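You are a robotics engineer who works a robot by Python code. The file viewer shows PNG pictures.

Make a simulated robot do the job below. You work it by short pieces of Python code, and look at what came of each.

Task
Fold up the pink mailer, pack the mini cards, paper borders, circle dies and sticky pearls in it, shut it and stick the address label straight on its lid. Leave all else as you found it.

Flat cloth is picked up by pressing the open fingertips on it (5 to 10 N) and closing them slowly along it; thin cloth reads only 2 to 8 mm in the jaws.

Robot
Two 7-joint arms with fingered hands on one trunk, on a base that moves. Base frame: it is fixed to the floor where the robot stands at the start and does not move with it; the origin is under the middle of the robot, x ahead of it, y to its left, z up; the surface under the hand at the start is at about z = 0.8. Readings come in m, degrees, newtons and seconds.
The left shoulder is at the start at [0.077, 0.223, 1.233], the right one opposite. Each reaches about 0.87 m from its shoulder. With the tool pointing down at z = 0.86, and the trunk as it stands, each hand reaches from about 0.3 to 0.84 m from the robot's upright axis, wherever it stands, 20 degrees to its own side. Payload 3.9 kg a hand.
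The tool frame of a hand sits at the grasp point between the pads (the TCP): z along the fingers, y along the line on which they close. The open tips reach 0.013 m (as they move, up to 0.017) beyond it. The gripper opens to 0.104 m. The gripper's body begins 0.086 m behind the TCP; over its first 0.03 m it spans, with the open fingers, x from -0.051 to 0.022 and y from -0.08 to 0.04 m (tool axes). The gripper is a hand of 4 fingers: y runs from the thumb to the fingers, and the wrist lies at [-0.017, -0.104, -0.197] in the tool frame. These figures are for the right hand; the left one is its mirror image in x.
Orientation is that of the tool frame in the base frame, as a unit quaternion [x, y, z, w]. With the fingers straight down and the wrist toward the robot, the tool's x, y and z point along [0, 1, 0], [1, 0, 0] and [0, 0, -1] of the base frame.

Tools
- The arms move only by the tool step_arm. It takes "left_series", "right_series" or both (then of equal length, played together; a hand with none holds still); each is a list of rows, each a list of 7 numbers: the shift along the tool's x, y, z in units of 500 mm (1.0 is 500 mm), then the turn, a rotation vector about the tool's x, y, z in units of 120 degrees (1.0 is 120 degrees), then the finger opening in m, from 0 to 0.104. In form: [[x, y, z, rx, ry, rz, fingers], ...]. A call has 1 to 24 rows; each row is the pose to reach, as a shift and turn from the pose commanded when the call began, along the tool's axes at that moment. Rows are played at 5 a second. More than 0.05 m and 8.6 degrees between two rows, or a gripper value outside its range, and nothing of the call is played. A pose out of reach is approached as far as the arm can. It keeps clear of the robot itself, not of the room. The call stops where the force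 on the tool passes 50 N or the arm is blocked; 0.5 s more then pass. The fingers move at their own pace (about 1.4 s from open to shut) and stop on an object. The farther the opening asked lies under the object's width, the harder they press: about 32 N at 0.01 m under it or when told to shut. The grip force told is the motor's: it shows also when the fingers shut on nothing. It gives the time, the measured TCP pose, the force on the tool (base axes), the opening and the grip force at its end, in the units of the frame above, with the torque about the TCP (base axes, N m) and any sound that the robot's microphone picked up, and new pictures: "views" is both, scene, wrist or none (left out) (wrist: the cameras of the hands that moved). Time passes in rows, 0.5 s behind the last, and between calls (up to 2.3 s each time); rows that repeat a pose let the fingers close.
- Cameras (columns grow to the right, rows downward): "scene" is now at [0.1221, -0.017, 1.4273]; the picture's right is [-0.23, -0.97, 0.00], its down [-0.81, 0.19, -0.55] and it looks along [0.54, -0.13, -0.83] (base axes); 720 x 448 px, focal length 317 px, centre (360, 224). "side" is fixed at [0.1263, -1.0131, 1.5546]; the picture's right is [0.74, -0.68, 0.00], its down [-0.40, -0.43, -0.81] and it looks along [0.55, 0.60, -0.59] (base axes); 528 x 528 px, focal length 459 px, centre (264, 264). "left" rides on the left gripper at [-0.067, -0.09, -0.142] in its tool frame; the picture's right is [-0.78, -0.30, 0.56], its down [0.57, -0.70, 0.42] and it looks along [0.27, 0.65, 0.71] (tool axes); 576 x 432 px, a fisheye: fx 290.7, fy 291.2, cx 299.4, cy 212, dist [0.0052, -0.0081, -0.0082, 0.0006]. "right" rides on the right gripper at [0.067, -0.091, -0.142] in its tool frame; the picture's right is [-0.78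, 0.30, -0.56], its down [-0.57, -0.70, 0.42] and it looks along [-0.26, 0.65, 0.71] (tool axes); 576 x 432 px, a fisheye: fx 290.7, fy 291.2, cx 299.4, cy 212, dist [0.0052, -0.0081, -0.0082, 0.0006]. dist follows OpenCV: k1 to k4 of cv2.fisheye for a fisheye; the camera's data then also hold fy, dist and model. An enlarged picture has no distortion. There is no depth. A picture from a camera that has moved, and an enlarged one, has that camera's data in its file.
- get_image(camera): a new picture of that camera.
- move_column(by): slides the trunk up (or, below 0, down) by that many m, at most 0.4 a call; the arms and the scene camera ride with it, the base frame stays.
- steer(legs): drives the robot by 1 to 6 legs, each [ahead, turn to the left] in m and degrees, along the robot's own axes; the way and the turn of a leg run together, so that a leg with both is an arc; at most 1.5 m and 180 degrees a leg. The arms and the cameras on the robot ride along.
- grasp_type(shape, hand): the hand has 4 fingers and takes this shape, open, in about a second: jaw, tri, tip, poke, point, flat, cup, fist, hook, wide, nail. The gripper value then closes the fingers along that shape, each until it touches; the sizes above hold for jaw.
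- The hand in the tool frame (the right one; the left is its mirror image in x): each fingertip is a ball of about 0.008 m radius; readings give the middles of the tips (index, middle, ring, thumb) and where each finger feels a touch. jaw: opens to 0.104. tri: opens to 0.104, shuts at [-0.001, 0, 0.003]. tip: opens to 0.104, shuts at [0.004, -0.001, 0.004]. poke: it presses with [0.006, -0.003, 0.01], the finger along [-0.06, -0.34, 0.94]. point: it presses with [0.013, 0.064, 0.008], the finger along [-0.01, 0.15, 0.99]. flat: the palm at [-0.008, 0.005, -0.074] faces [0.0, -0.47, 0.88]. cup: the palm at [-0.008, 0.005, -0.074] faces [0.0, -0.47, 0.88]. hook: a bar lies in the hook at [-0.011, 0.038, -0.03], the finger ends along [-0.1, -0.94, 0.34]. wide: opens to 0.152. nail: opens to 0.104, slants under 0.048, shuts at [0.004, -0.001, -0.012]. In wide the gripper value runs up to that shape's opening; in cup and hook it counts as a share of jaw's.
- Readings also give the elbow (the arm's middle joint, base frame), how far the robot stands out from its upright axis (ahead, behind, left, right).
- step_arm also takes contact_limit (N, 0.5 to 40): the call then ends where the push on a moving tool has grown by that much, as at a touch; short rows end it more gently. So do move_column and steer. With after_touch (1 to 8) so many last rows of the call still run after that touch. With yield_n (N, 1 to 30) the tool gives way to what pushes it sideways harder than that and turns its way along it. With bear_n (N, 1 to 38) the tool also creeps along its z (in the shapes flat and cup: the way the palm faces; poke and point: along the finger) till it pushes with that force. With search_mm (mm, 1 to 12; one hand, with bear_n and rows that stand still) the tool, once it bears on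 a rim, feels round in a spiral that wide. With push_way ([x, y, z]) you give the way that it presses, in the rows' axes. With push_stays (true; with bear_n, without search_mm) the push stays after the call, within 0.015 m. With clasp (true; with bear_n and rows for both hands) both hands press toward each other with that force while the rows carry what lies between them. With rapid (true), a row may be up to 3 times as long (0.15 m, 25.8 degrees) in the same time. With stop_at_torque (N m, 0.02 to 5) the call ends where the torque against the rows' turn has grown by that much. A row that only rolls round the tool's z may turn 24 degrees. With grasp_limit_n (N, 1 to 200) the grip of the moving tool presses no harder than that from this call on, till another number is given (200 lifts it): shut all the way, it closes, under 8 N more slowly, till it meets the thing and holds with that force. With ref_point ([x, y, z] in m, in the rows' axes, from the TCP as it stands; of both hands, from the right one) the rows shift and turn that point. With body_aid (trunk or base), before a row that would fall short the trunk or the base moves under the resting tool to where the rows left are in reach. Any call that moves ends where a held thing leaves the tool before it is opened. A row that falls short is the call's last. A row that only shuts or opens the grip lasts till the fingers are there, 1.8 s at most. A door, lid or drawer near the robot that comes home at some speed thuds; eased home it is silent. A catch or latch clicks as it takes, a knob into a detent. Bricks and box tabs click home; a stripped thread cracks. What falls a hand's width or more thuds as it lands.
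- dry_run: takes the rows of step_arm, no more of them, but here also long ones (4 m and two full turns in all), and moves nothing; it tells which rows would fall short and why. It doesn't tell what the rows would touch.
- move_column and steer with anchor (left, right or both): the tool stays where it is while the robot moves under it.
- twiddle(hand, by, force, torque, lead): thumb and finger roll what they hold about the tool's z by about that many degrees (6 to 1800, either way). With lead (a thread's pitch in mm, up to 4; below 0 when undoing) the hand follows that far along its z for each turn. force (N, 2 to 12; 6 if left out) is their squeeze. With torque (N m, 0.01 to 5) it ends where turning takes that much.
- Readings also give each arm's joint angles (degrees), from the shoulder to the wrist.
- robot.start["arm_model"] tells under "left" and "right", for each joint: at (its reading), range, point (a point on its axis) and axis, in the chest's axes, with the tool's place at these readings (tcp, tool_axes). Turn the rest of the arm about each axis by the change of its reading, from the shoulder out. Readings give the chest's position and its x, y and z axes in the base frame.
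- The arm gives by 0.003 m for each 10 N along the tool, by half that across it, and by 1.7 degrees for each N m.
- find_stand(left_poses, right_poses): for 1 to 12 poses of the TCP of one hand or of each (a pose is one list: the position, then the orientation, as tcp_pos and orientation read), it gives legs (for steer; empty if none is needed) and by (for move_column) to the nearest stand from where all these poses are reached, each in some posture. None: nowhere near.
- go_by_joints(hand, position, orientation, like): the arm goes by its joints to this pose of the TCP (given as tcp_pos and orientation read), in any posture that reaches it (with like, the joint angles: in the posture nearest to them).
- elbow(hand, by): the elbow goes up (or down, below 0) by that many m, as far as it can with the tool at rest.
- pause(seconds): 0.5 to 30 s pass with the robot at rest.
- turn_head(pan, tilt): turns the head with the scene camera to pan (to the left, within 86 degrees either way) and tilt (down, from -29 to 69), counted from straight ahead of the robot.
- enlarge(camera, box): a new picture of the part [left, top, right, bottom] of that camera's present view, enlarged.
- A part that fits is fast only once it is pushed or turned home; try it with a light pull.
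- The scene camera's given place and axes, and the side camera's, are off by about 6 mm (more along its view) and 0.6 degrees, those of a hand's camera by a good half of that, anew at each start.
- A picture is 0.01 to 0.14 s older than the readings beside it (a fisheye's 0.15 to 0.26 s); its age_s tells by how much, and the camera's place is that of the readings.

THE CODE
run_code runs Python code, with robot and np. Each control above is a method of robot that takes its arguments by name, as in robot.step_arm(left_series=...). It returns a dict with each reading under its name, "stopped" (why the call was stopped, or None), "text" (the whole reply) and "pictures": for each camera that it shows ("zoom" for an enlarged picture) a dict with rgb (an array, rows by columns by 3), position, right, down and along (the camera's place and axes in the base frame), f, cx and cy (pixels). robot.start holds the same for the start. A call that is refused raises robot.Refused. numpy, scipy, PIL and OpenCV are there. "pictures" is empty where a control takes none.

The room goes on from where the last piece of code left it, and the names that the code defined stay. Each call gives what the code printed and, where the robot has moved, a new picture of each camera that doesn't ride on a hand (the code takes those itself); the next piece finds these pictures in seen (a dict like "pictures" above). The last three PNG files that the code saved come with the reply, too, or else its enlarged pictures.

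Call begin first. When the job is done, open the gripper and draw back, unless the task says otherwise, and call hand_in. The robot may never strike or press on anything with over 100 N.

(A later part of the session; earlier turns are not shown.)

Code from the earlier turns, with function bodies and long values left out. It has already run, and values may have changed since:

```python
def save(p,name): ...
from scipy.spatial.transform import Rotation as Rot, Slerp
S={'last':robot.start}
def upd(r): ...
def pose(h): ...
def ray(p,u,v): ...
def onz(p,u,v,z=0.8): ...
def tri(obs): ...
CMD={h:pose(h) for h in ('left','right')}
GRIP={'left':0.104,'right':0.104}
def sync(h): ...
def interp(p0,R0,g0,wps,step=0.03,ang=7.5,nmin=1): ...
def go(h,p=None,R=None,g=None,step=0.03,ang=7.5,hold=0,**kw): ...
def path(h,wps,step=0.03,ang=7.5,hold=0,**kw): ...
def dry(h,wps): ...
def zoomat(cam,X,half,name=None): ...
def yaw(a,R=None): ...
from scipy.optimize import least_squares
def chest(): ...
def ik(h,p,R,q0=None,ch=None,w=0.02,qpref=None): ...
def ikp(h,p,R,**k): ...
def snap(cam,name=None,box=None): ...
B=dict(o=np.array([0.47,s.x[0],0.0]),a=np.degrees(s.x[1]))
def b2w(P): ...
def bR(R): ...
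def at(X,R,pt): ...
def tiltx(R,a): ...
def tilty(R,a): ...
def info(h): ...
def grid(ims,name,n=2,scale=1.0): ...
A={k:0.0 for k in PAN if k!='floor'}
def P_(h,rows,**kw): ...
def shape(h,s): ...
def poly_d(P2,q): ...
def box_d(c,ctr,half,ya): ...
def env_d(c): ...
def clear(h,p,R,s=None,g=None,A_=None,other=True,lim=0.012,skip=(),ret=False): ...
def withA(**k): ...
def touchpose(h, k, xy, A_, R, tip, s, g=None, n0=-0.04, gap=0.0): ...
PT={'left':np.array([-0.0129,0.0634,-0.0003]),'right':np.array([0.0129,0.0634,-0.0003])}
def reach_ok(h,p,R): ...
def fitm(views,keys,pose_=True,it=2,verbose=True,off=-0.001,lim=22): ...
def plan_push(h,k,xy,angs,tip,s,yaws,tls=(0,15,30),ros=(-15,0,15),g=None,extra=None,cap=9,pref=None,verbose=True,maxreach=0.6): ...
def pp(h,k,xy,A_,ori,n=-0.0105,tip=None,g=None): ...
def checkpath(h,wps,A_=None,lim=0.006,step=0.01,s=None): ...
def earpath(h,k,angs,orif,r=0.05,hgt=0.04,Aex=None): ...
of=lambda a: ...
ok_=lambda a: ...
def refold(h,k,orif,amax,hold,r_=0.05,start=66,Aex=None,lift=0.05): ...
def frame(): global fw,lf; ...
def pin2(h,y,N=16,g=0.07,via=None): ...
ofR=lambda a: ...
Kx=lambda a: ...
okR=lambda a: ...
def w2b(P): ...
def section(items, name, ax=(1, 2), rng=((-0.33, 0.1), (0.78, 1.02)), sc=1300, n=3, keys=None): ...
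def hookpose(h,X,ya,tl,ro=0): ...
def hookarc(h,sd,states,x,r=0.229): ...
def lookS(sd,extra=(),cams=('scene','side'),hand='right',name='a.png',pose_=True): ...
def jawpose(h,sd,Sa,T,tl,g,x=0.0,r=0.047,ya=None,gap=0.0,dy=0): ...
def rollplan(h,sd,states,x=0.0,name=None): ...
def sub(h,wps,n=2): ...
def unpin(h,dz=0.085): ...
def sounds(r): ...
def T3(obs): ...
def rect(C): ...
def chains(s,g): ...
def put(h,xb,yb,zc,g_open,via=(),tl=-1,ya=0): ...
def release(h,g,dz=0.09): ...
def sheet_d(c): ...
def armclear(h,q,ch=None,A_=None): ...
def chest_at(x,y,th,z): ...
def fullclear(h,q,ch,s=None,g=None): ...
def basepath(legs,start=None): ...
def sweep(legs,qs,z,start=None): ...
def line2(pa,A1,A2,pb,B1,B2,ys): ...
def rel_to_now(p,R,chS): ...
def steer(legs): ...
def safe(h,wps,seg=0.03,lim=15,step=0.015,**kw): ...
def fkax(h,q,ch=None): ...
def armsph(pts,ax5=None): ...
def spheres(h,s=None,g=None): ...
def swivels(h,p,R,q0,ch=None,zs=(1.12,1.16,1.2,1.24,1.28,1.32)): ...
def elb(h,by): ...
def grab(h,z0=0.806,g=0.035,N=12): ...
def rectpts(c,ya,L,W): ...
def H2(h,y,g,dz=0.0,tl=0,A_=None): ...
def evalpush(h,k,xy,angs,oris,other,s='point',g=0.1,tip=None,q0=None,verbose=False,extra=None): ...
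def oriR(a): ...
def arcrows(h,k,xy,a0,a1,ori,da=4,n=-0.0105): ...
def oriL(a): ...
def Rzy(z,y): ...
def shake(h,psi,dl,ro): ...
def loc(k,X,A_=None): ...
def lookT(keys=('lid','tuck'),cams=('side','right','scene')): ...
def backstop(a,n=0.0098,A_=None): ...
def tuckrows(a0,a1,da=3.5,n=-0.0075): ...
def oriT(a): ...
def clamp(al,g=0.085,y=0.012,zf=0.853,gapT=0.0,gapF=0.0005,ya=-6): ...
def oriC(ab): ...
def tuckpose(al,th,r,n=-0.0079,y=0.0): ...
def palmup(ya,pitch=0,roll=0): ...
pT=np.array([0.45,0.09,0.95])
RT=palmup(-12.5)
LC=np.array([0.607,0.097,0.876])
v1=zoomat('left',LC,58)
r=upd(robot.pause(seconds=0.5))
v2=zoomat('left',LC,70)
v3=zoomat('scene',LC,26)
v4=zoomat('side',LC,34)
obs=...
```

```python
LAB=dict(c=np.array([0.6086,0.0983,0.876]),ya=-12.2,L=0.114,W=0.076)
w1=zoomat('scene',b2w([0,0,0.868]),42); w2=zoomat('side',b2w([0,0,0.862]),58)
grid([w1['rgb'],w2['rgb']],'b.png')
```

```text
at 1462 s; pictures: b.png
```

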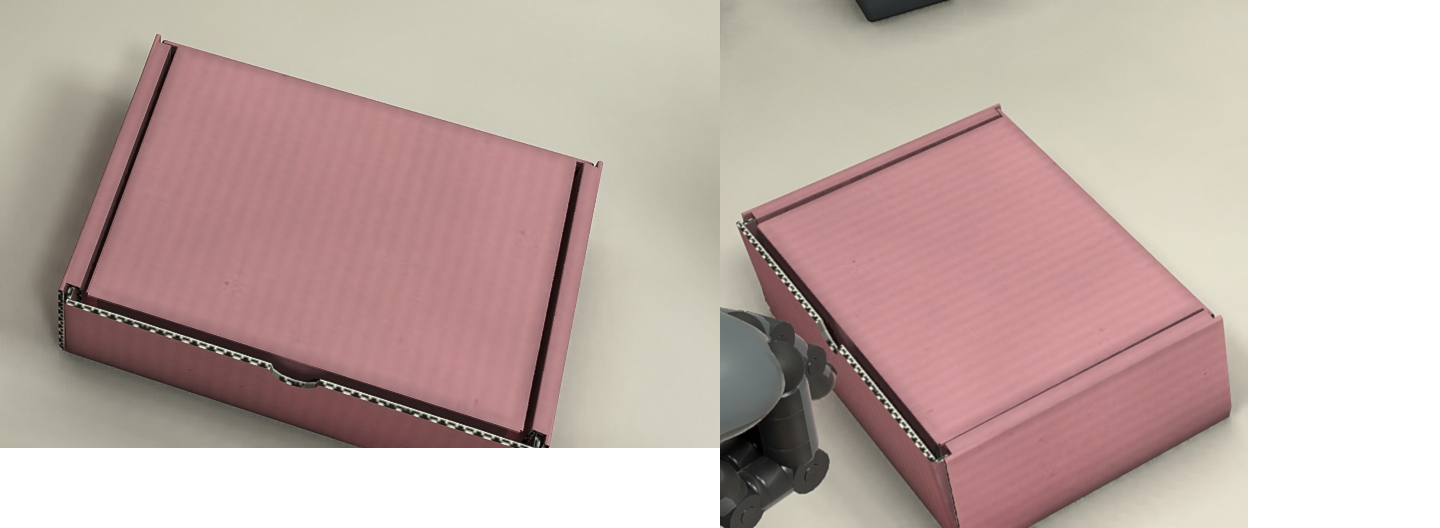

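```python
LID=[tri([(w1,*a),(w2,b[0]-720,b[1])]) for a,b in [((177,46),(1003,116)),((577,161),(1202,308)),((523,431),(940,445)),((87,295),(757,225))]]
for X,e in LID: print(X.round(4),np.round(e,4))
lc,lya,_,_=rect([x for x,e in LID])
for z in (0.866,0.869):
    rect([onz(w1,*a,z) for a in [(177,46),(577,161),(523,431),(87,295)]])
    rect([onz(w2,b[0]-720,b[1],z) for b in [(1003,116),(1202,308),(940,445),(757,225)]])
print('front rim',tri([(w1,70,303),(w2,742-720,223)]),tri([(w1,272,365),(w2,820-720,320)]), 'side rim',tri([(w1,600,163),(w2,1220-720,317)]))
print(B)
```

```text
[ 0.5436 -0.1731  0.8673] [0. 0.]
[ 0.5326 -0.3688  0.8673] [0.0001 0.0001]
[ 0.3939 -0.3613  0.8663] [0.0002 0.0002]
[ 0.4038 -0.1664  0.8666] [0.0003 0.0003]
centre [ 0.4684 -0.2674  0.8669] len 0.1956 wid 0.1394 yaw -3.1 -2.9
centre [ 0.469  -0.2674  0.866 ] len 0.1958 wid 0.1402 yaw -3.0 -2.9
centre [ 0.4689 -0.2665  0.866 ] len 0.1961 wid 0.1399 yaw -3.2 -2.6
centre [ 0.4673 -0.2673  0.869 ] len 0.1950 wid 0.1396 yaw -3.0 -2.9
centre [ 0.4674 -0.2697  0.869 ] len 0.1952 wid 0.1393 yaw -3.2 -2.6
front rim (array([ 0.3984, -0.1602,  0.8666]), [0.0007057998380996049, 0.0007057998380996292]) (array([ 0.3932, -0.2525,  0.8676]), [3.677635525375886e-05, 3.677635525383104e-05]) side rim (array([ 0.5352, -0.3794,  0.8668]), [0.00016208530937551717, 0.0001620853093755334])
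{'o': array([ 0.4677, -0.2679,  0.    ]), 'a': np.float64(-2.853007092811699)}
at 1462 s; pictures: none, as the robot has not moved
```

```python
B['o']=np.array([0.4684,-0.2674,0.]); B['a']=-3.0; A.update(lid=89,K=91,tuck=88,dz=-3.5); frame()
def boxclear(h,p,R,s,g):
    c,rr,nm=spheres(h,s,g); d=box_d(p+R.apply(c),b2w([-0.002,0,0.834]),np.array([0.077,0.111,0.034]),B['a'])-rr
    return round(d.min()*1000,1),nm[int(d.argmin())]
def laypose(be,dz=0.0,yb=-0.018,arm=0.109):
    b=np.radians(be); return b2w([0.057-arm*np.cos(b),yb,0.867+arm*np.sin(b)+dz]),palmup(B['a'],be)
for be in (12,14,16,18,20,22):
    p,R=laypose(be); print(be,p.round(3),'tri',boxclear('left',p,R,'tri',0.0),boxclear('left',p+R.apply([0,-0.005,0]),R,'tri',0.012),'tip',boxclear('left',p,R,'tip',0.0))
pL,RL=laypose(19)
for ori in [(60,-10,0),(75,-10,0),(45,-5,0),(60,-20,0)]:
    R=tilty(tiltx(bR(yaw(ori[0])),ori[1]),ori[2]); p=at(b2w([0.045,-0.018,0.88]),R,PT['right'])
    q,e,_,pts=ik('right',p,R,q0=S['last']['right_joint angles'])
    GRIP['left']=0.0
    print(ori,q.round(),'%.3f'%e,clear('right',p,R,other=(pL,RL),lim=0.2).get('hand'),{k:v for k,v in fullclear('right',q,chest()).items() if k=='sheet'})
    GRIP['left']=0.026
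```

```text
12 [ 0.418 -0.283  0.89 ] tri (np.float64(-9.0), 'm1') (np.float64(-9.0), 'm1') tip (np.float64(-3.0), 'm1')
14 [ 0.419 -0.283  0.893] tri (np.float64(-8.1), 'm1') (np.float64(-8.1), 'm1') tip (np.float64(-2.1), 'm1')
16 [ 0.42  -0.283  0.897] tri (np.float64(-4.2), 'm1') (np.float64(-3.5), 'm1') tip (np.float64(0.7), 'm1')
18 [ 0.421 -0.283  0.901] tri (np.float64(0.4), 'm1') (np.float64(0.9), 'm1') tip (np.float64(4.7), 'm1')
20 [ 0.422 -0.283  0.904] tri (np.float64(5.1), 'm1') (np.float64(5.6), 'm1') tip (np.float64(9.2), 'm1')
22 [ 0.423 -0.283  0.908] tri (np.float64(9.8), 'm1') (np.float64(10.3), 'm1') tip (np.float64(13.8), 'm1')
(60, -10, 0) [ 14.  37. -42.  97.  55. -38. -25.] 0.000 (49.4, 't2') {'sheet': (34, 'plate')}
(75, -10, 0) [ 23.  37. -41.  87.  78. -47. -51.] 0.000 (61.8, 'ttip') {'sheet': (-10, 'plate')}
(45, -5, 0) [ 12.  37. -48. 102.  26. -41.  11.] 0.000 (22.9, 'cam') {'sheet': (94, 'plate')}
(60, -20, 0) [ 10.  36. -38.  94.  70. -30. -43.] 0.000 (48.6, 't2') {'sheet': (26, 'plate')}
at 1462 s; pictures: none, as the robot has not moved
```

```python
g=0.026
pL,RL=laypose(20)
carry=[(np.array([0.48,0.125,0.93]),palmup(-12.2,3),g),(np.array([0.45,-0.05,0.96]),palmup(-8,12),g),(pL+[0,0,0.045],RL,g)]
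p0,R0=CMD['left']; rows=interp(p0,R0,g,carry,0.015,3)
for i in range(0,len(rows),6):
    r=P_('left',rows[i:i+6],quiet=True); pm,Rm=pose('left'); w=rows[i:i+6][-1]
    print(pm.round(3),np.round(r['left_joint angles']),np.round(r['left_elbow'],2),'err %.1f mm %.1f deg'%(np.linalg.norm(pm-w[0])*1000,np.degrees((Rm.inv()*w[1]).magnitude())),r['stopped'],clear('left',pm,Rm,lim=0.05).get('hand'))
    if r['stopped']: break
p=snap('left','l.png')
```

```text
[0.475 0.099 0.935] [  2.  77. -54.  99. -44. -14. -64.] [0.04 0.24 1.27] err 1.1 mm 0.3 deg None None
[0.462 0.017 0.948] [ 17.  78. -73. 115. -20. -34. -81.] [0.09 0.24 1.28] err 0.7 mm 0.3 deg None None
[ 0.448 -0.066  0.96 ] [ 24.  68. -79. 124.  -8. -53. -89.] [0.12 0.22 1.25] err 1.2 mm 0.4 deg None None
[ 0.439 -0.152  0.956] [ 28.  52. -82. 121.  -4. -68. -91.] [0.16 0.16 1.19] err 1.7 mm 0.5 deg None None
[ 0.429 -0.24   0.952] [ 32.  35. -83. 114.  -0. -80. -90.] [0.19 0.09 1.15] err 1.7 mm 0.4 deg None None
[ 0.422 -0.283  0.95 ] [ 34.  26. -83. 108.   2. -84. -90.] [0.2  0.05 1.14] err 1.0 mm 0.4 deg None None
at 1471 s; pictures: scene, side, l.png
```

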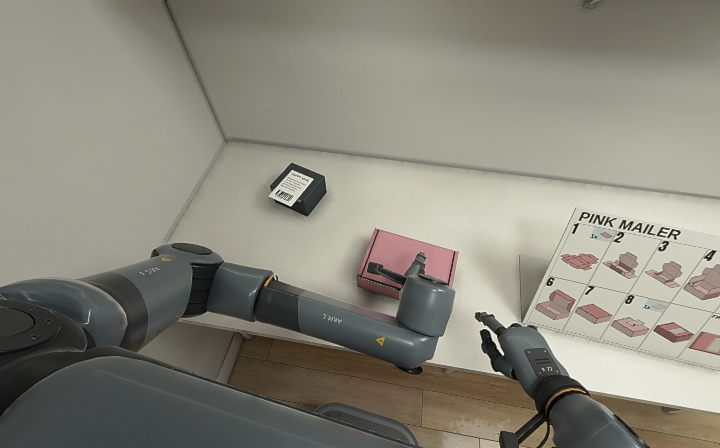

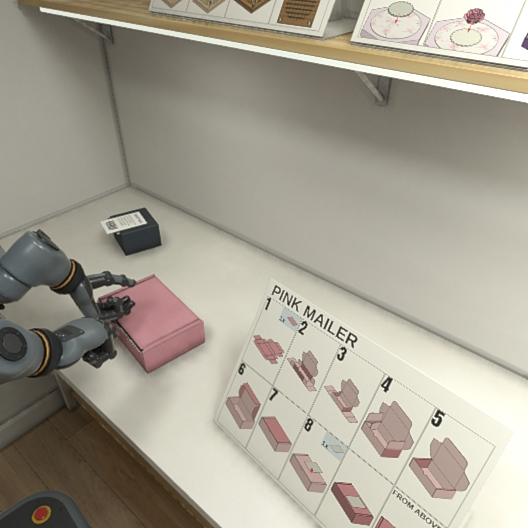

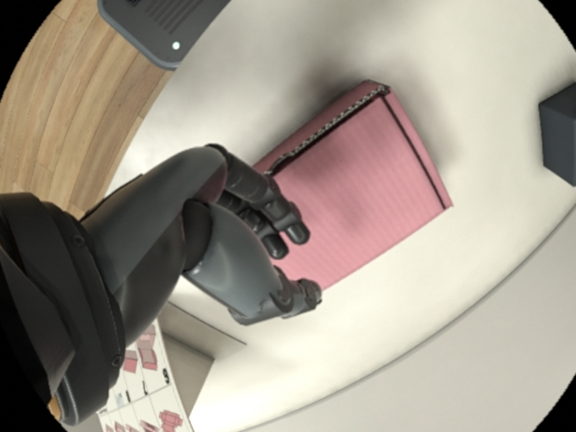

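```python
u=np.array([np.cos(np.radians(-12.2)),np.sin(np.radians(-12.2)),0]); Rg=palmup(-12.2)
edge=LAB['c']-u*0.057; pG=at(edge+u*0.0095,Rg,np.array([0.001,0,0.0035]))
print(pG)
r=path('left',[carry[1],carry[0],(pG-u*0.045,Rg,g)],step=0.02,ang=4,hold=2); print(r['left_joint angles'],r['left_elbow'])
r=go('left',pG,Rg,g,step=0.005,contact_limit=2.5,hold=3); info('left')
v2=zoomat('left',edge+u*0.015,60); v4=zoomat('side',edge+u*0.015,24)
grid([v2['rgb'],v4['rgb']],'a.png')
```

```text
[0.559  0.1101 0.876 ]
t 1477.6 stopped: None
  left p [0.5143, 0.1195, 0.8784] q [-0.446, 0.549, -0.548, 0.446] F [-0.5, 0.5, 0.4] open 0.0262 grip 0.0
[-6.9, 46.0, -25.0, 74.7, -62.8, 6.8, -74.9] [0.018, 0.1631, 1.1443]
t 1480.2 stopped: None
  left p [0.5592, 0.1099, 0.8761] q [-0.446, 0.549, -0.548, 0.446] F [-0.2, -0.2, -0.3] open 0.0262 grip 0.0
left tcp [0.5592 0.1099 0.8761] F [-0.2, -0.2, -0.3] mean [0.29, 0.14, 0.07] open 0.0262 touch None
   tips w [[0.5659, 0.1181, 0.8548], [0.5608, 0.0987, 0.856], [0.5001, 0.091, 0.8826], [0.5611, 0.1083, 0.8976]] q [2.3, 45.4, -30.6, 67.7, -62.9, 6.4, -71.2]
at 1480 s; pictures: scene, side, a.png
```

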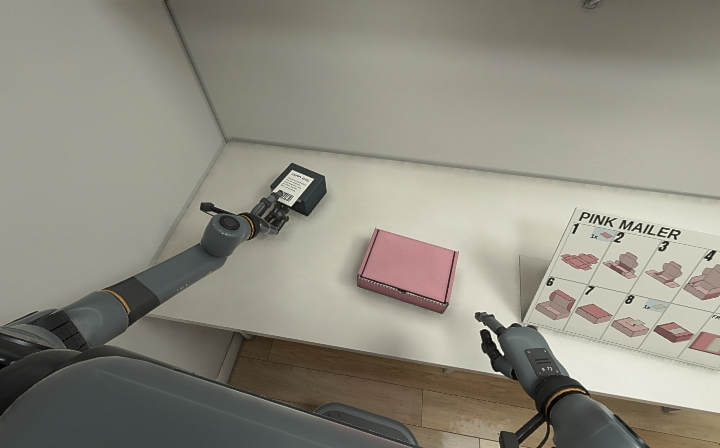

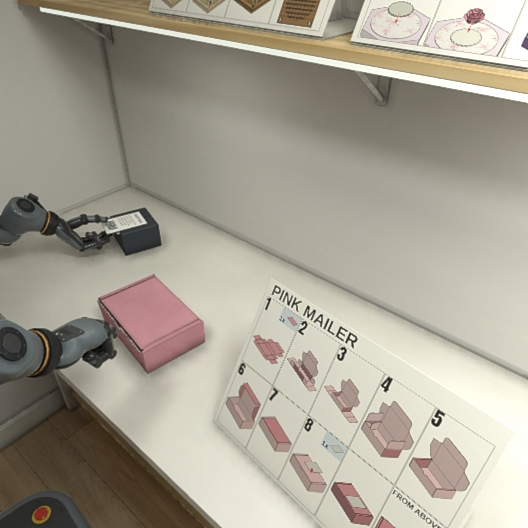

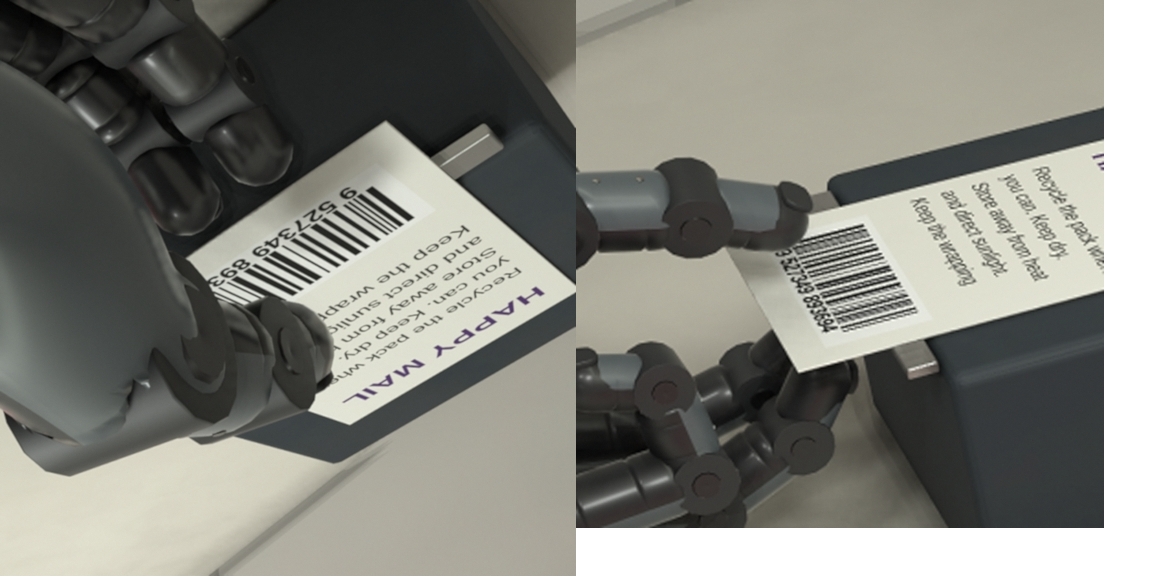

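```python
p,R=CMD['left']
rows=[(p,R,gg) for gg in (0.02,0.016,0.012,0.012,0.008,0.008,0.004,0.004,0.0,0.0,0.0,0.0,0.0)]
r=P_('left',rows,grasp_limit_n=12); info('left'); print(r['left_fingertips'],sounds(r))
v2=zoomat('left',LAB['c']-u*0.02,72); v4=zoomat('side',LAB['c']-u*0.015,32)
grid([v2['rgb'],v4['rgb']],'a.png')
```

```text
t 1485.1 stopped: None
  left p [0.5594, 0.1099, 0.876] q [-0.446, 0.549, -0.548, 0.446] F [0.7, -0.7, 0.1] open 0.0041 grip 12.1
left tcp [0.5594 0.1099 0.876 ] F [0.7, -0.7, 0.1] mean [0.16, 0.09, 0.01] open 0.0041 touch [[-0.0071, 0.0009, 0.0026], [0.0107, 0.0008, 0.0032], None, [-0.0005, 0.0014, 0.0008]]
   tips w [[0.5634, 0.1153, 0.8687], [0.561, 0.0986, 0.8694], [0.4908, 0.0932, 0.8818], [0.5604, 0.11, 0.8817]] q [2.4, 45.4, -30.7, 67.7, -62.9, 6.4, -71.2]
[[-0.0061, 0.0073, 0.0028], [0.0107, 0.0066, 0.0039], [0.0303, -0.0058, -0.0638], [-0.0003, -0.0057, 0.001]] {}
at 1485 s; pictures: scene, side, a.png
```

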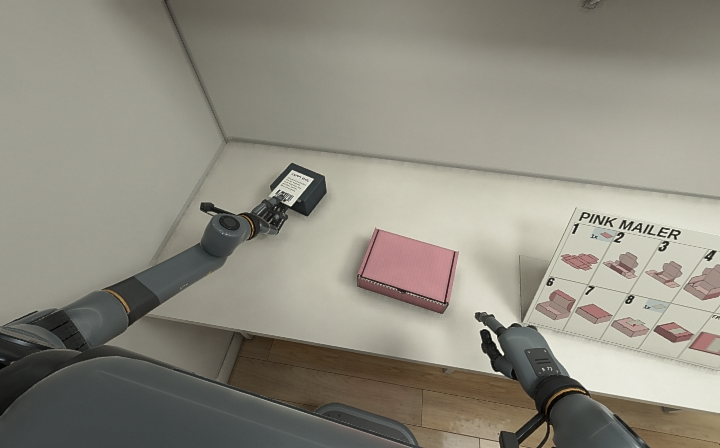

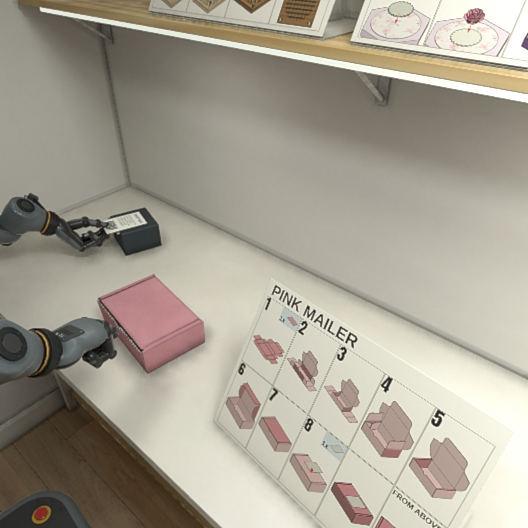

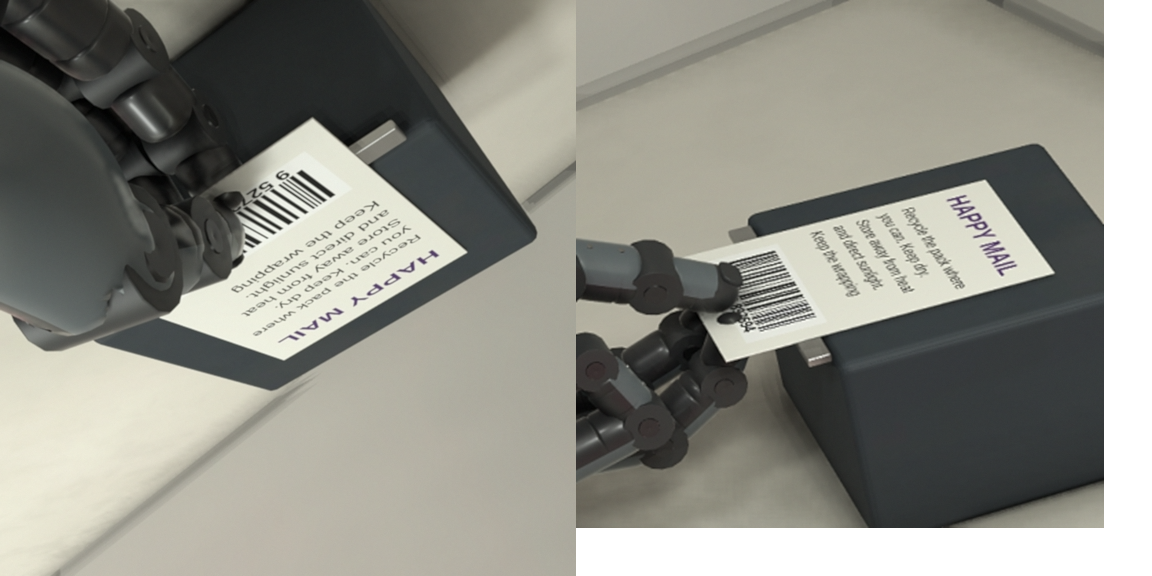

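```python
p,R=CMD['left']
r=go('left',p-u*0.012+[0,0,0.001],step=0.0015,contact_limit=5,hold=2); info('left'); print(r['left_fingertips'],sounds(r))
v2=zoomat('left',LAB['c']-u*0.02,72); v4=zoomat('side',LAB['c']-u*0.015,32)
grid([v2['rgb'],v4['rgb']],'a.png')
```

```text
t 1487.5 stopped: None
  left p [0.549, 0.1129, 0.8788] q [-0.446, 0.549, -0.548, 0.446] F [-0.6, 0.8, -0.5] open 0.0038 grip 12.0
left tcp [0.549  0.1129 0.8788] F [-0.6, 0.8, -0.5] mean [0.28, -0.36, -0.04] open 0.0038 touch [[-0.0077, 0.001, 0.0013], [0.0111, 0.001, 0.0024], None, [0.0002, 0.0013, 0.0021]]
   tips w [[0.553, 0.1183, 0.8715], [0.5506, 0.1016, 0.8722], [0.4808, 0.097, 0.8837], [0.5499, 0.1128, 0.8838]] q [0.0, 46.1, -29.5, 69.9, -62.9, 6.3, -71.6]
[[-0.0061, 0.0073, 0.0028], [0.0107, 0.0066, 0.0039], [0.0295, -0.0049, -0.0635], [-0.0001, -0.005, 0.0009]] {}
at 1488 s; pictures: scene, side, a.png
```

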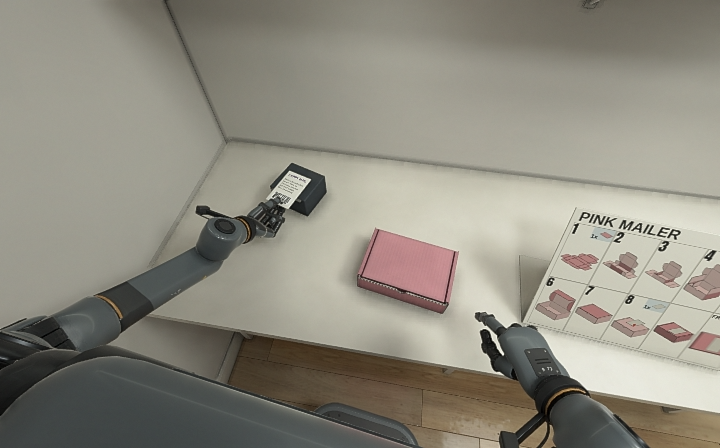

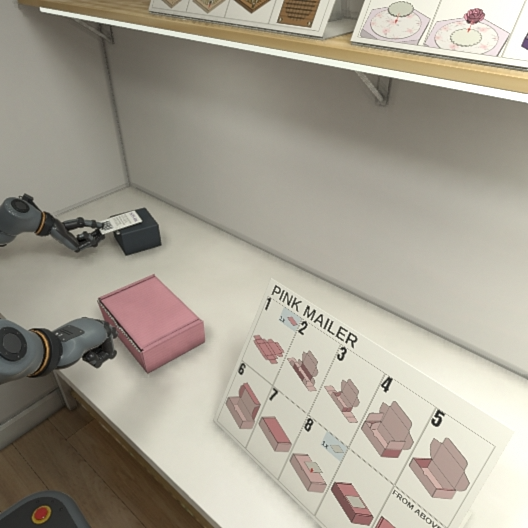

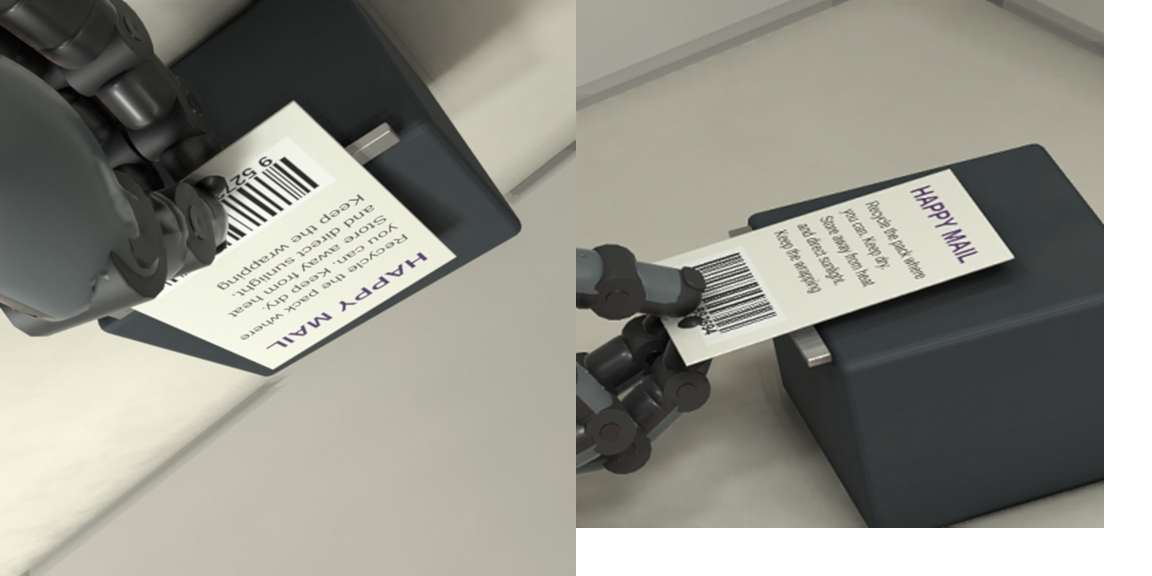

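```python
g=0.0
p,R=CMD['left']
r=path('left',[(p-u*0.03+[0,0,0.025],R,g),(np.array([0.48,0.125,0.93]),palmup(-12.2,3),g)],step=0.008,ang=2,quiet=True); info('left')
if not r['stopped']:
    r=path('left',[(np.array([0.45,-0.05,0.96]),palmup(-8,12),g),(pL+[0,0,0.04],palmup(-3,22),g)],step=0.012,ang=2,hold=3); info('left'); print(r['left_fingertips'])
pm,Rm=pose('left'); Lc_=pm+Rm.apply([0,0,0.052])
v1=zoomat('left',Lc_,78); v3=zoomat('scene',Lc_,30); v4=zoomat('side',Lc_,42); v5=zoomat('right',Lc_,70)
grid([v1['rgb'],v5['rgb']],'a.png'); grid([v3['rgb'],v4['rgb']],'b.png')
```

```text
left tcp [0.4799 0.1256 0.9319] F [-1.1, 0.5, 0.2] mean None open 0.0038 touch [[-0.0083, 0.0017, 0.0018], [0.0112, 0.0013, 0.0022], None, [0.0002, 0.0005, 0.002]]
   tips w [[0.4835, 0.1311, 0.9245], [0.4812, 0.1144, 0.9251], [0.412, 0.1097, 0.9399], [0.481, 0.1255, 0.9368]] q [-7.6, 70.5, -38.1, 92.2, -58.4, -3.5, -57.5]
t 1498.4 stopped: None
  left p [0.4235, -0.284, 0.9439] q [-0.571, 0.601, -0.405, 0.386] F [0.6, 0.2, -0.2] open 0.0035 grip 12.3
left tcp [ 0.4235 -0.284   0.9439] F [0.6, 0.2, -0.2] mean [0.19, -0.1, -0.27] open 0.0035 touch [[-0.0071, 0.0011, 0.0013], [0.0107, 0.0008, 0.002], None, [-0.0003, -0.0002, 0.0017]]
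   tips w [[0.4237, -0.2779, 0.9361], [0.4241, -0.2947, 0.9363], [0.3638, -0.311, 0.9717], [0.4268, -0.2844, 0.9491]] q [36.7, 26.3, -84.8, 108.5, 6.2, -83.5, -88.1]
[[-0.0061, 0.0073, 0.0028], [0.0107, 0.0066, 0.0039], [0.0299, -0.004, -0.0645], [0.0002, -0.0061, 0.0011]]
at 1498 s; pictures: scene, side, a.png, b.png
```

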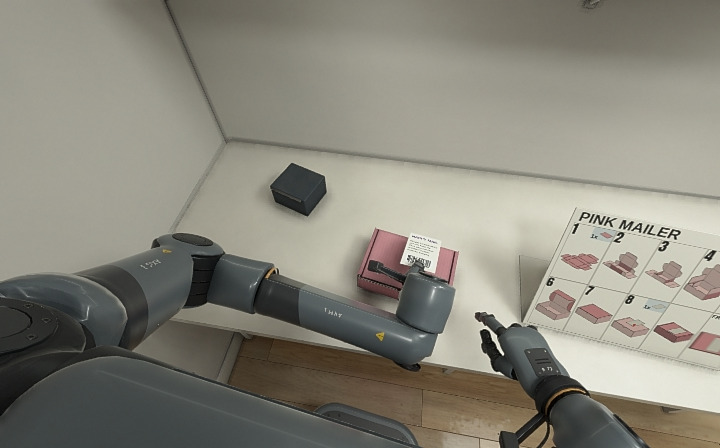

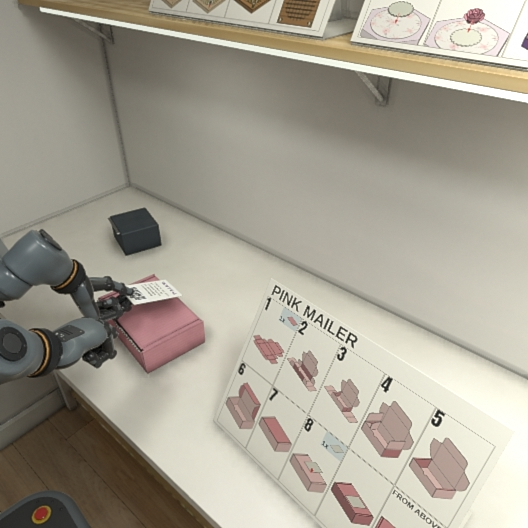

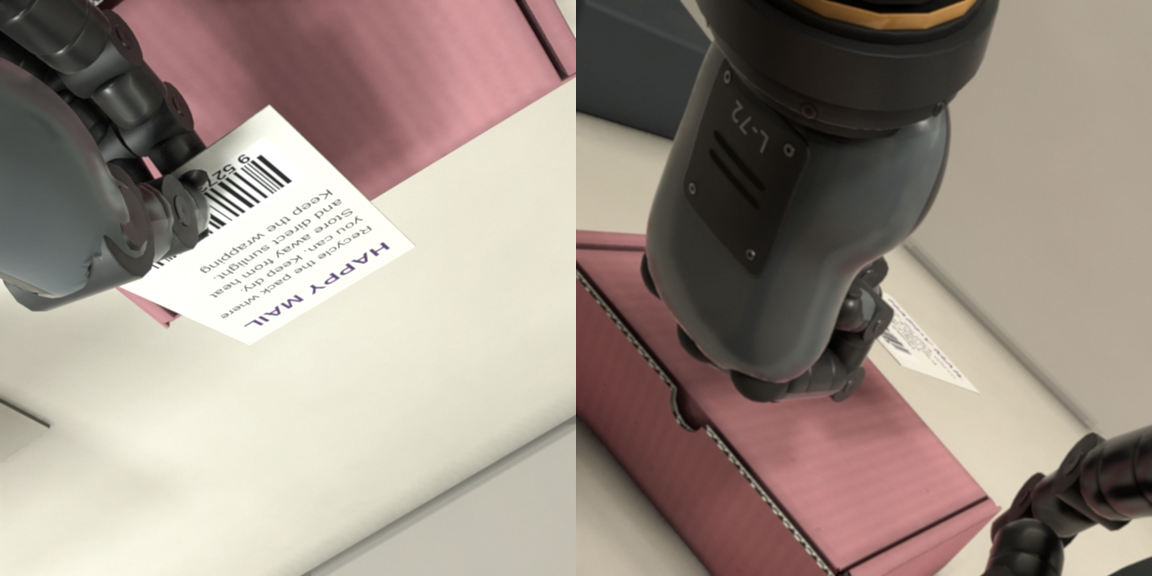

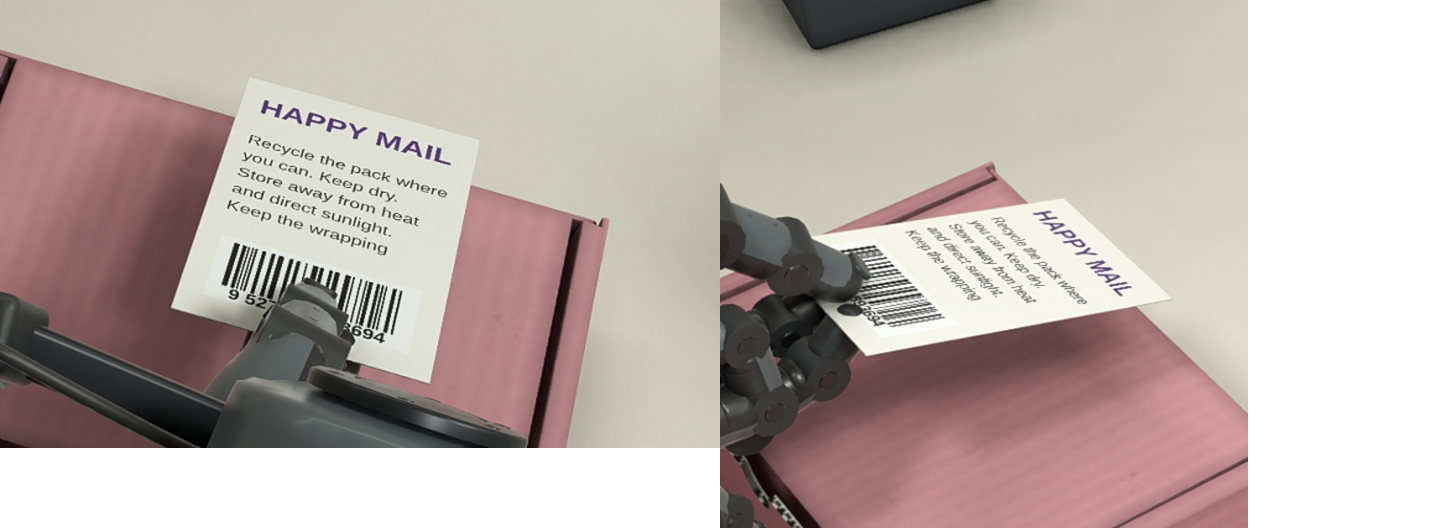

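```python
LCN={'BL':[0.057,0.038,0],'BR':[0.057,-0.038,0],'FR':[-0.057,-0.038,0],'FL':[-0.057,0.038,0]}
def fitlab(obs,c0,R0):
    def f(x):
        R=Rot.from_rotvec(x[3:])*R0; out=[]
        for k,p,a,b in obs:
            X=c0+x[:3]+R.apply(LCN[k]); o,d=ray(p,a,b); out.append(np.cross(X-o,d)*1000)
        return np.concatenate(out)
    s=least_squares(f,np.zeros(6)); c=c0+s.x[:3]; R=Rot.from_rotvec(s.x[3:])*R0
    e=(Rot.from_euler('z',-B['a'],degrees=True)*R).as_euler('ZYX',degrees=True)
    print('res %.2f'%np.sqrt((s.fun**2).mean()*3),'centre(b)',w2b(c).round(4),'yaw,pitch,roll',e.round(2),{k:w2b(c+R.apply(v)).round(4).tolist() for k,v in LCN.items()}); return c,R
o1=[('BL',v3,250,77),('BR',v3,479,140),('FR',v3,430,383),('FL',v3,172,308),('BL',v4,1063-720,198),('BR',v4,1172-720,299),('FR',v4,866-720,356)]
o2=[('FL',v1,269,104),('BL',v1,415,244),('BR',v1,249,344),('BR',v5,979-576,392)]
R0=Rot.from_euler('ZY',[-3,18],degrees=True)
cL,RLab=fitlab(o1,Lc_,R0); cL2,RLab2=fitlab(o1+o2,Lc_,R0)
```

```text
res 0.23 centre(b) [ 0.0044 -0.0194  0.929 ] yaw,pitch,roll [-0.78 17.15 -1.35] {'BL': [0.0591, 0.0179, 0.9113], 'BR': [0.0586, -0.0581, 0.913], 'FR': [-0.0503, -0.0566, 0.9466], 'FL': [-0.0498, 0.0194, 0.9449]}
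res 0.62 centre(b) [ 0.0041 -0.0195  0.9294] yaw,pitch,roll [-0.78 17.08 -1.53] {'BL': [0.0588, 0.0178, 0.9117], 'BR': [0.0583, -0.0582, 0.9137], 'FR': [-0.0506, -0.0567, 0.9471], 'FL': [-0.0502, 0.0192, 0.9452]}
at 1498 s; pictures: none, as the robot has not moved
```

```python
pm,Rm=pose('left'); cL=(cL+cL2)/2
relR=RLab.inv()*Rm; relp=RLab.inv().apply(pm-cL)
def layhand(be,dz=0.0,yb=-0.018,xf=0.057):
    Rl=Rot.from_euler('ZY',[B['a'],be],degrees=True); c=b2w([xf,yb,0.867+dz])-Rl.apply([0.057,0,0])
    return c+Rl.apply(relp),Rl*relR
for be in (16,17,18,19,20):
    p,R=layhand(be); print(be,p.round(4),boxclear('left',p,R,'tri',0.0),boxclear('left',p+R.apply([0,-0.004,0]),R,'tri',0.012))
BE=18
p,R=layhand(BE,0.004)
r=go('left',p,R,0.0,step=0.005,ang=1.5,hold=3,contact_limit=2.5); info('left')
pm,Rm=pose('left'); print((pm-p).round(4),np.degrees((Rm*R.inv()).as_rotvec()).round(2))
Lc_=b2w([0.003,-0.018,0.885])
v1=zoomat('left',Lc_,78); v3=zoomat('scene',Lc_,36); v4=zoomat('side',Lc_,45)
save(v1,'a.png'); grid([v3['rgb'],v4['rgb']],'b.png')
```

```text
16 [ 0.4212 -0.2831  0.8965] (np.float64(-2.2), 'm1') (np.float64(-2.6), 'm1')
17 [ 0.4217 -0.2831  0.8983] (np.float64(0.1), 'm1') (np.float64(-0.3), 'm1')
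18 [ 0.4223 -0.2832  0.9   ] (np.float64(2.4), 'm1') (np.float64(2.1), 'm1')
19 [ 0.4229 -0.2832  0.9018] (np.float64(4.8), 'm1') (np.float64(4.4), 'm1')
20 [ 0.4235 -0.2832  0.9036] (np.float64(7.1), 'm1') (np.float64(6.7), 'm1')
t 1501.0 stopped: None
  left p [0.4232, -0.2824, 0.9045] q [-0.572, 0.605, -0.393, 0.391] F [-0.7, 0.3, -1.1] open 0.0035 grip 11.8
left tcp [ 0.4232 -0.2824  0.9045] F [-0.7, 0.3, -1.1] mean [0.34, 0.09, -0.07] open 0.0035 touch [[-0.0069, 0.0009, 0.0013], [0.0108, 0.0016, 0.0013], None, [0.0011, 0.0002, 0.0018]]
   tips w [[0.4232, -0.2761, 0.8968], [0.4238, -0.293, 0.8967], [0.364, -0.3106, 0.9324], [0.4266, -0.2829, 0.9097]] q [35.8, 23.6, -87.0, 101.2, 5.4, -79.9, -86.9]
[0.0009 0.0008 0.0005] [-0.04 -0.11  0.2 ]
at 1501 s; pictures: scene, side, a.png, b.png
```

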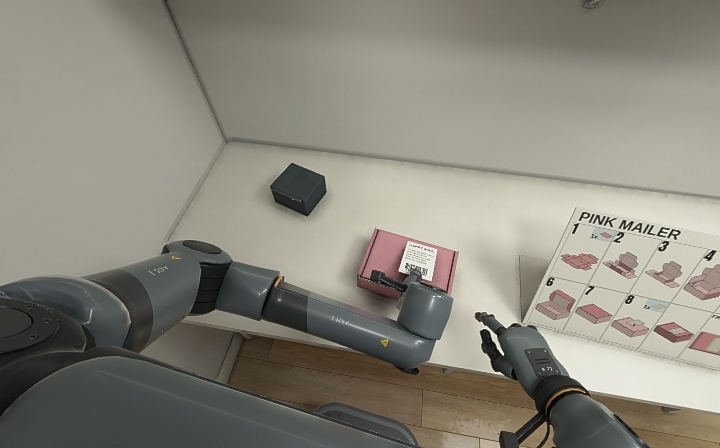

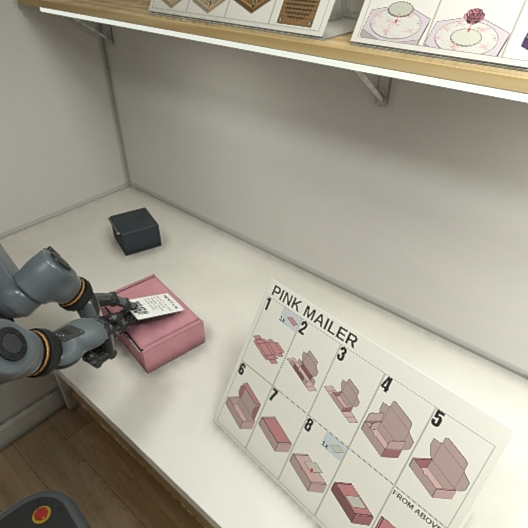

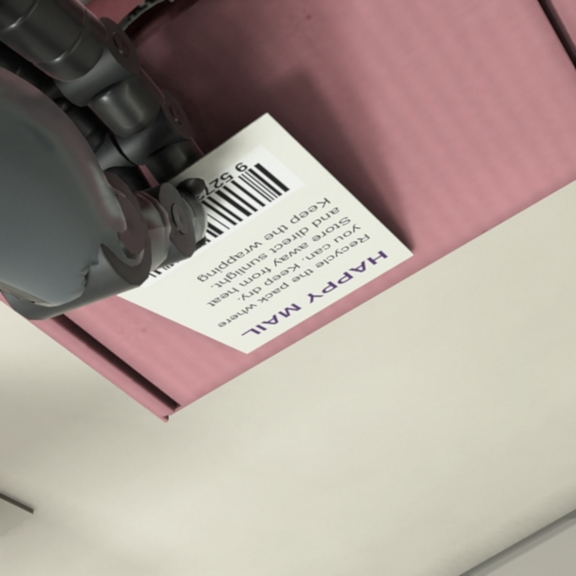

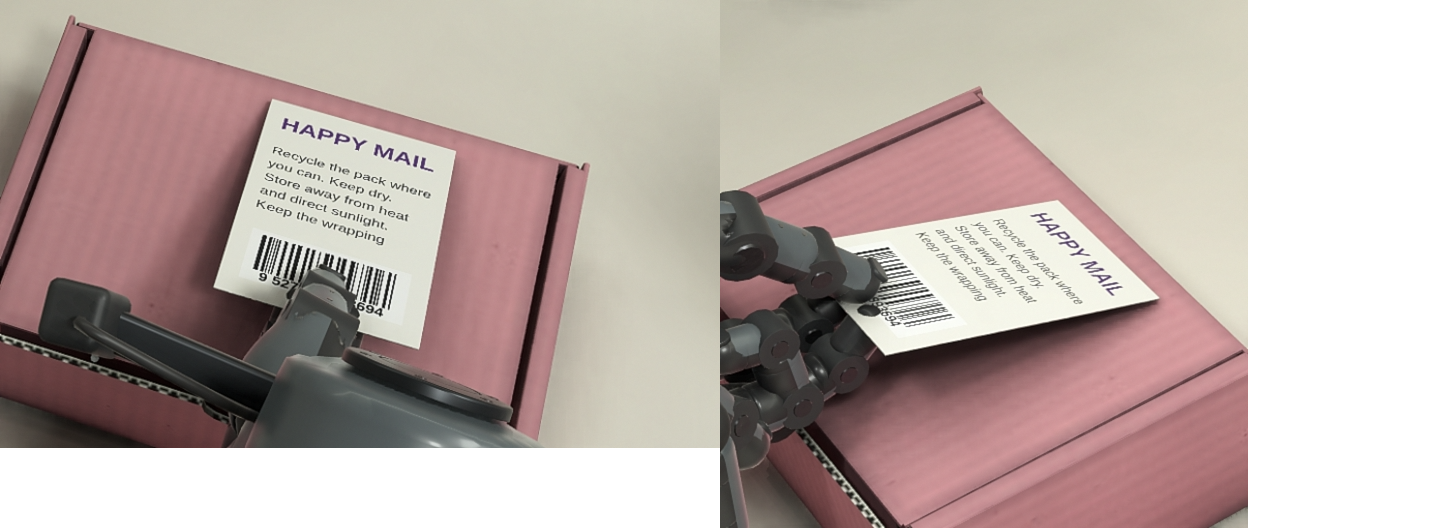

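```python
o1=[('BL',v3,271.5,99),('BR',v3,455.5,150.5),('FR',v3,419,349),('FL',v3,213.5,287.5),('BL',v4,1058-720,200),('BR',v4,1159-720,299),('FR',v4,885-720,355)]
cL,RLab=fitlab(o1,Lc_,R0)
def ang(a,b): d=w2b(a)-w2b(b); return round(np.degrees(np.arctan2(-d[0],d[1])),2)
print('scene: lid back edge',ang(onz(v3,95,29,0.867),onz(v3,560,164,0.867)),'label',ang(onz(v3,271.5,99,0.871),onz(v3,455.5,150.5,0.871)))
print('left: lid back edge',ang(onz(v1,576,181,0.867),onz(v1,181,406,0.867)),'label',ang(onz(v1,412,253,0.871),onz(v1,247,353,0.871)))
print(w2b(onz(v3,95,29,0.867)).round(4),w2b(onz(v3,560,164,0.867)).round(4))
```

```text
res 0.20 centre(b) [ 0.0051 -0.0191  0.888 ] yaw,pitch,roll [ 0.11 18.04 -0.05] {'BL': [0.0592, 0.0191, 0.8703], 'BR': [0.0594, -0.0569, 0.8704], 'FR': [-0.049, -0.0572, 0.9057], 'FL': [-0.0492, 0.0188, 0.9056]}
scene: lid back edge -0.34 label 0.43
left: lid back edge -0.91 label 0.75
[0.0706 0.0978 0.867 ] [ 0.0694 -0.0983  0.867 ]
at 1501 s; pictures: none, as the robot has not moved
```

```python
from scipy.ndimage import map_coordinates
def edgefit(p,a,b,w=4,n=30,ch=1):
    a=np.array(a,float); b=np.array(b,float); t=(b-a)/np.linalg.norm(b-a); nn=np.array([-t[1],t[0]]); im=p['rgb'][...,ch].astype(float); pts=[]
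    s=np.arange(-w,w+0.01,0.25)
    for f in np.linspace(0.08,0.92,n):
        c=a+(b-a)*f; prof=np.mean([map_coordinates(im,[(c[1]+s*nn[1]+k*t[1])-0.5,(c[0]+s*nn[0]+k*t[0])-0.5],order=1) for k in (-1,0,1)],0)
        gd=np.abs(np.gradient(prof)); gd=np.maximum(gd-0.5*gd.max(),0); pts.append((f,(gd*s).sum()/gd.sum()))
    pts=np.array(pts); co=least_squares(lambda x:x[0]+x[1]*pts[:,0]-pts[:,1],[0,0],loss='soft_l1',f_scale=0.2).x
    return a+nn*co[0],b+nn*(co[0]+co[1])
def eang(p,a,b,z,**k):
    a,b=edgefit(p,a,b,**k); return ang(onz(p,*a,z),onz(p,*b,z))
print('scene lid',eang(v3,(95,29),(560,164),0.867),'label',eang(v3,(271.5,99),(455.5,150.5),0.8705))
print('left lid',eang(v1,(576,181),(181,406),0.867,w=6),'label',eang(v1,(412,253),(247,353),0.8705))
print('side lid',eang(v4,(985-720,102),(1244-720,349),0.867),'label',eang(v4,(1058-720,200),(1159-720,299),0.8705))
```

```text
scene lid -0.15 label 0.12
left lid -0.21 label 0.1
side lid -0.13 label 0.13
at 1501 s; pictures: none, as the robot has not moved
```

```python
pm,Rm=pose('left'); pc,Rc=CMD['left']
Rl=Rot.from_euler('ZY',[B['a']-0.15,18.6],degrees=True); c=b2w([0.057,-0.0185,0.8668])-Rl.apply([0.057,0,0])
dR=Rl*RLab.inv(); pN=c+dR.apply(pc-cL); RN=dR*Rc
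print((pN-pc).round(4),np.degrees(dR.as_rotvec()).round(2),boxclear('left',pN+(pm-pc),RN,'tri',0.0))
gR=GRIP['right']
RP=tiltx(bR(yaw(48)),-6)
def tipR(x,y,z): return (at(b2w([x,y,z]),RP,PT['right']),RP,gR)
wps=[(np.array([0.36,-0.46,0.98]),tiltx(yaw(35),-8),gR),tipR(0.03,-0.11,0.94),tipR(0.047,-0.0185,0.905)]
print(checkpath('right',wps,lim=0.06),dry('right',wps))
ok=safe('right',wps,seg=0.06,step=0.015,lim=20)
r=go('left',pN,RN,0.0,step=0.001,ang=0.5,hold=3,contact_limit=2.5); info('left')
v4=zoomat('side',Lc_,45); v1=zoomat('left',Lc_,78); grid([v1['rgb'],v4['rgb']],'b.png')
```

```text
[-0.0019  0.001  -0.0025] [ 0.08  0.56 -0.28] (np.float64(4.9), 'm1')
{'lid': (29.8, 'itip'), 'dR': (56.5, 'm2'), 'rR': (55.2, 'm2'), 'IR': (56.0, 'm2'), 'K': (37.8, 'itip'), 'hand': (26.6, 'cam'), 'SR': (58.2, 'r2')} every row is in reach
right fingertips at the last pose, as now bent (base frame): [[0.516, -0.287, 0.903], [0.481, -0.357, 0.951], [0.492, -0.373, 0.956], [0.488, -0.308, 0.925]]
[ 0.336 -0.453  0.975] [-26.  67. -29. 139.   6. -33.  38.] [-0.04 -0.75  1.24] {}
[ 0.387 -0.452  0.967] [ -6.  73. -39. 131.  25. -30.  30.] [ 0.04 -0.75  1.26] {}
[ 0.435 -0.438  0.944] [ 10.  69. -49. 121.  37. -30.  19.] [ 0.1  -0.74  1.24] {}
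[ 0.466 -0.405  0.921] [ 18.  60. -54. 113.  40. -32.  15.] [ 0.13 -0.72  1.21] {'lid': (52, 'itip')}
[ 0.479 -0.354  0.902] [ 21.  49. -56. 106.  33. -35.  17.] [ 0.15 -0.68  1.17] {'lid': (32, 'itip')}
[ 0.483 -0.34   0.896] [ 21.  46. -57. 104.  32. -36.  18.] [ 0.15 -0.67  1.17] {'lid': (26, 'itip')}
t 1509.9 stopped: None
  left p [0.4226, -0.2816, 0.9018] q [-0.572, 0.608, -0.392, 0.386] F [-0.2, 0.5, 0.7] open 0.0035 grip 12.0
left tcp [ 0.4226 -0.2816  0.9018] F [-0.2, 0.5, 0.7] mean [0.3, 0.05, 0.04] open 0.0035 touch [[-0.0075, 0.0011, 0.0028], [0.0108, 0.0008, 0.0024], None, [-0.0002, -0.0001, 0.0015]]
   tips w [[0.4232, -0.2751, 0.8941], [0.4231, -0.2922, 0.894], [0.3635, -0.3093, 0.9303], [0.426, -0.2821, 0.907]] q [35.6, 24.1, -87.2, 101.5, 5.6, -79.3, -87.3]
at 1510 s; pictures: scene, side, b.png
```

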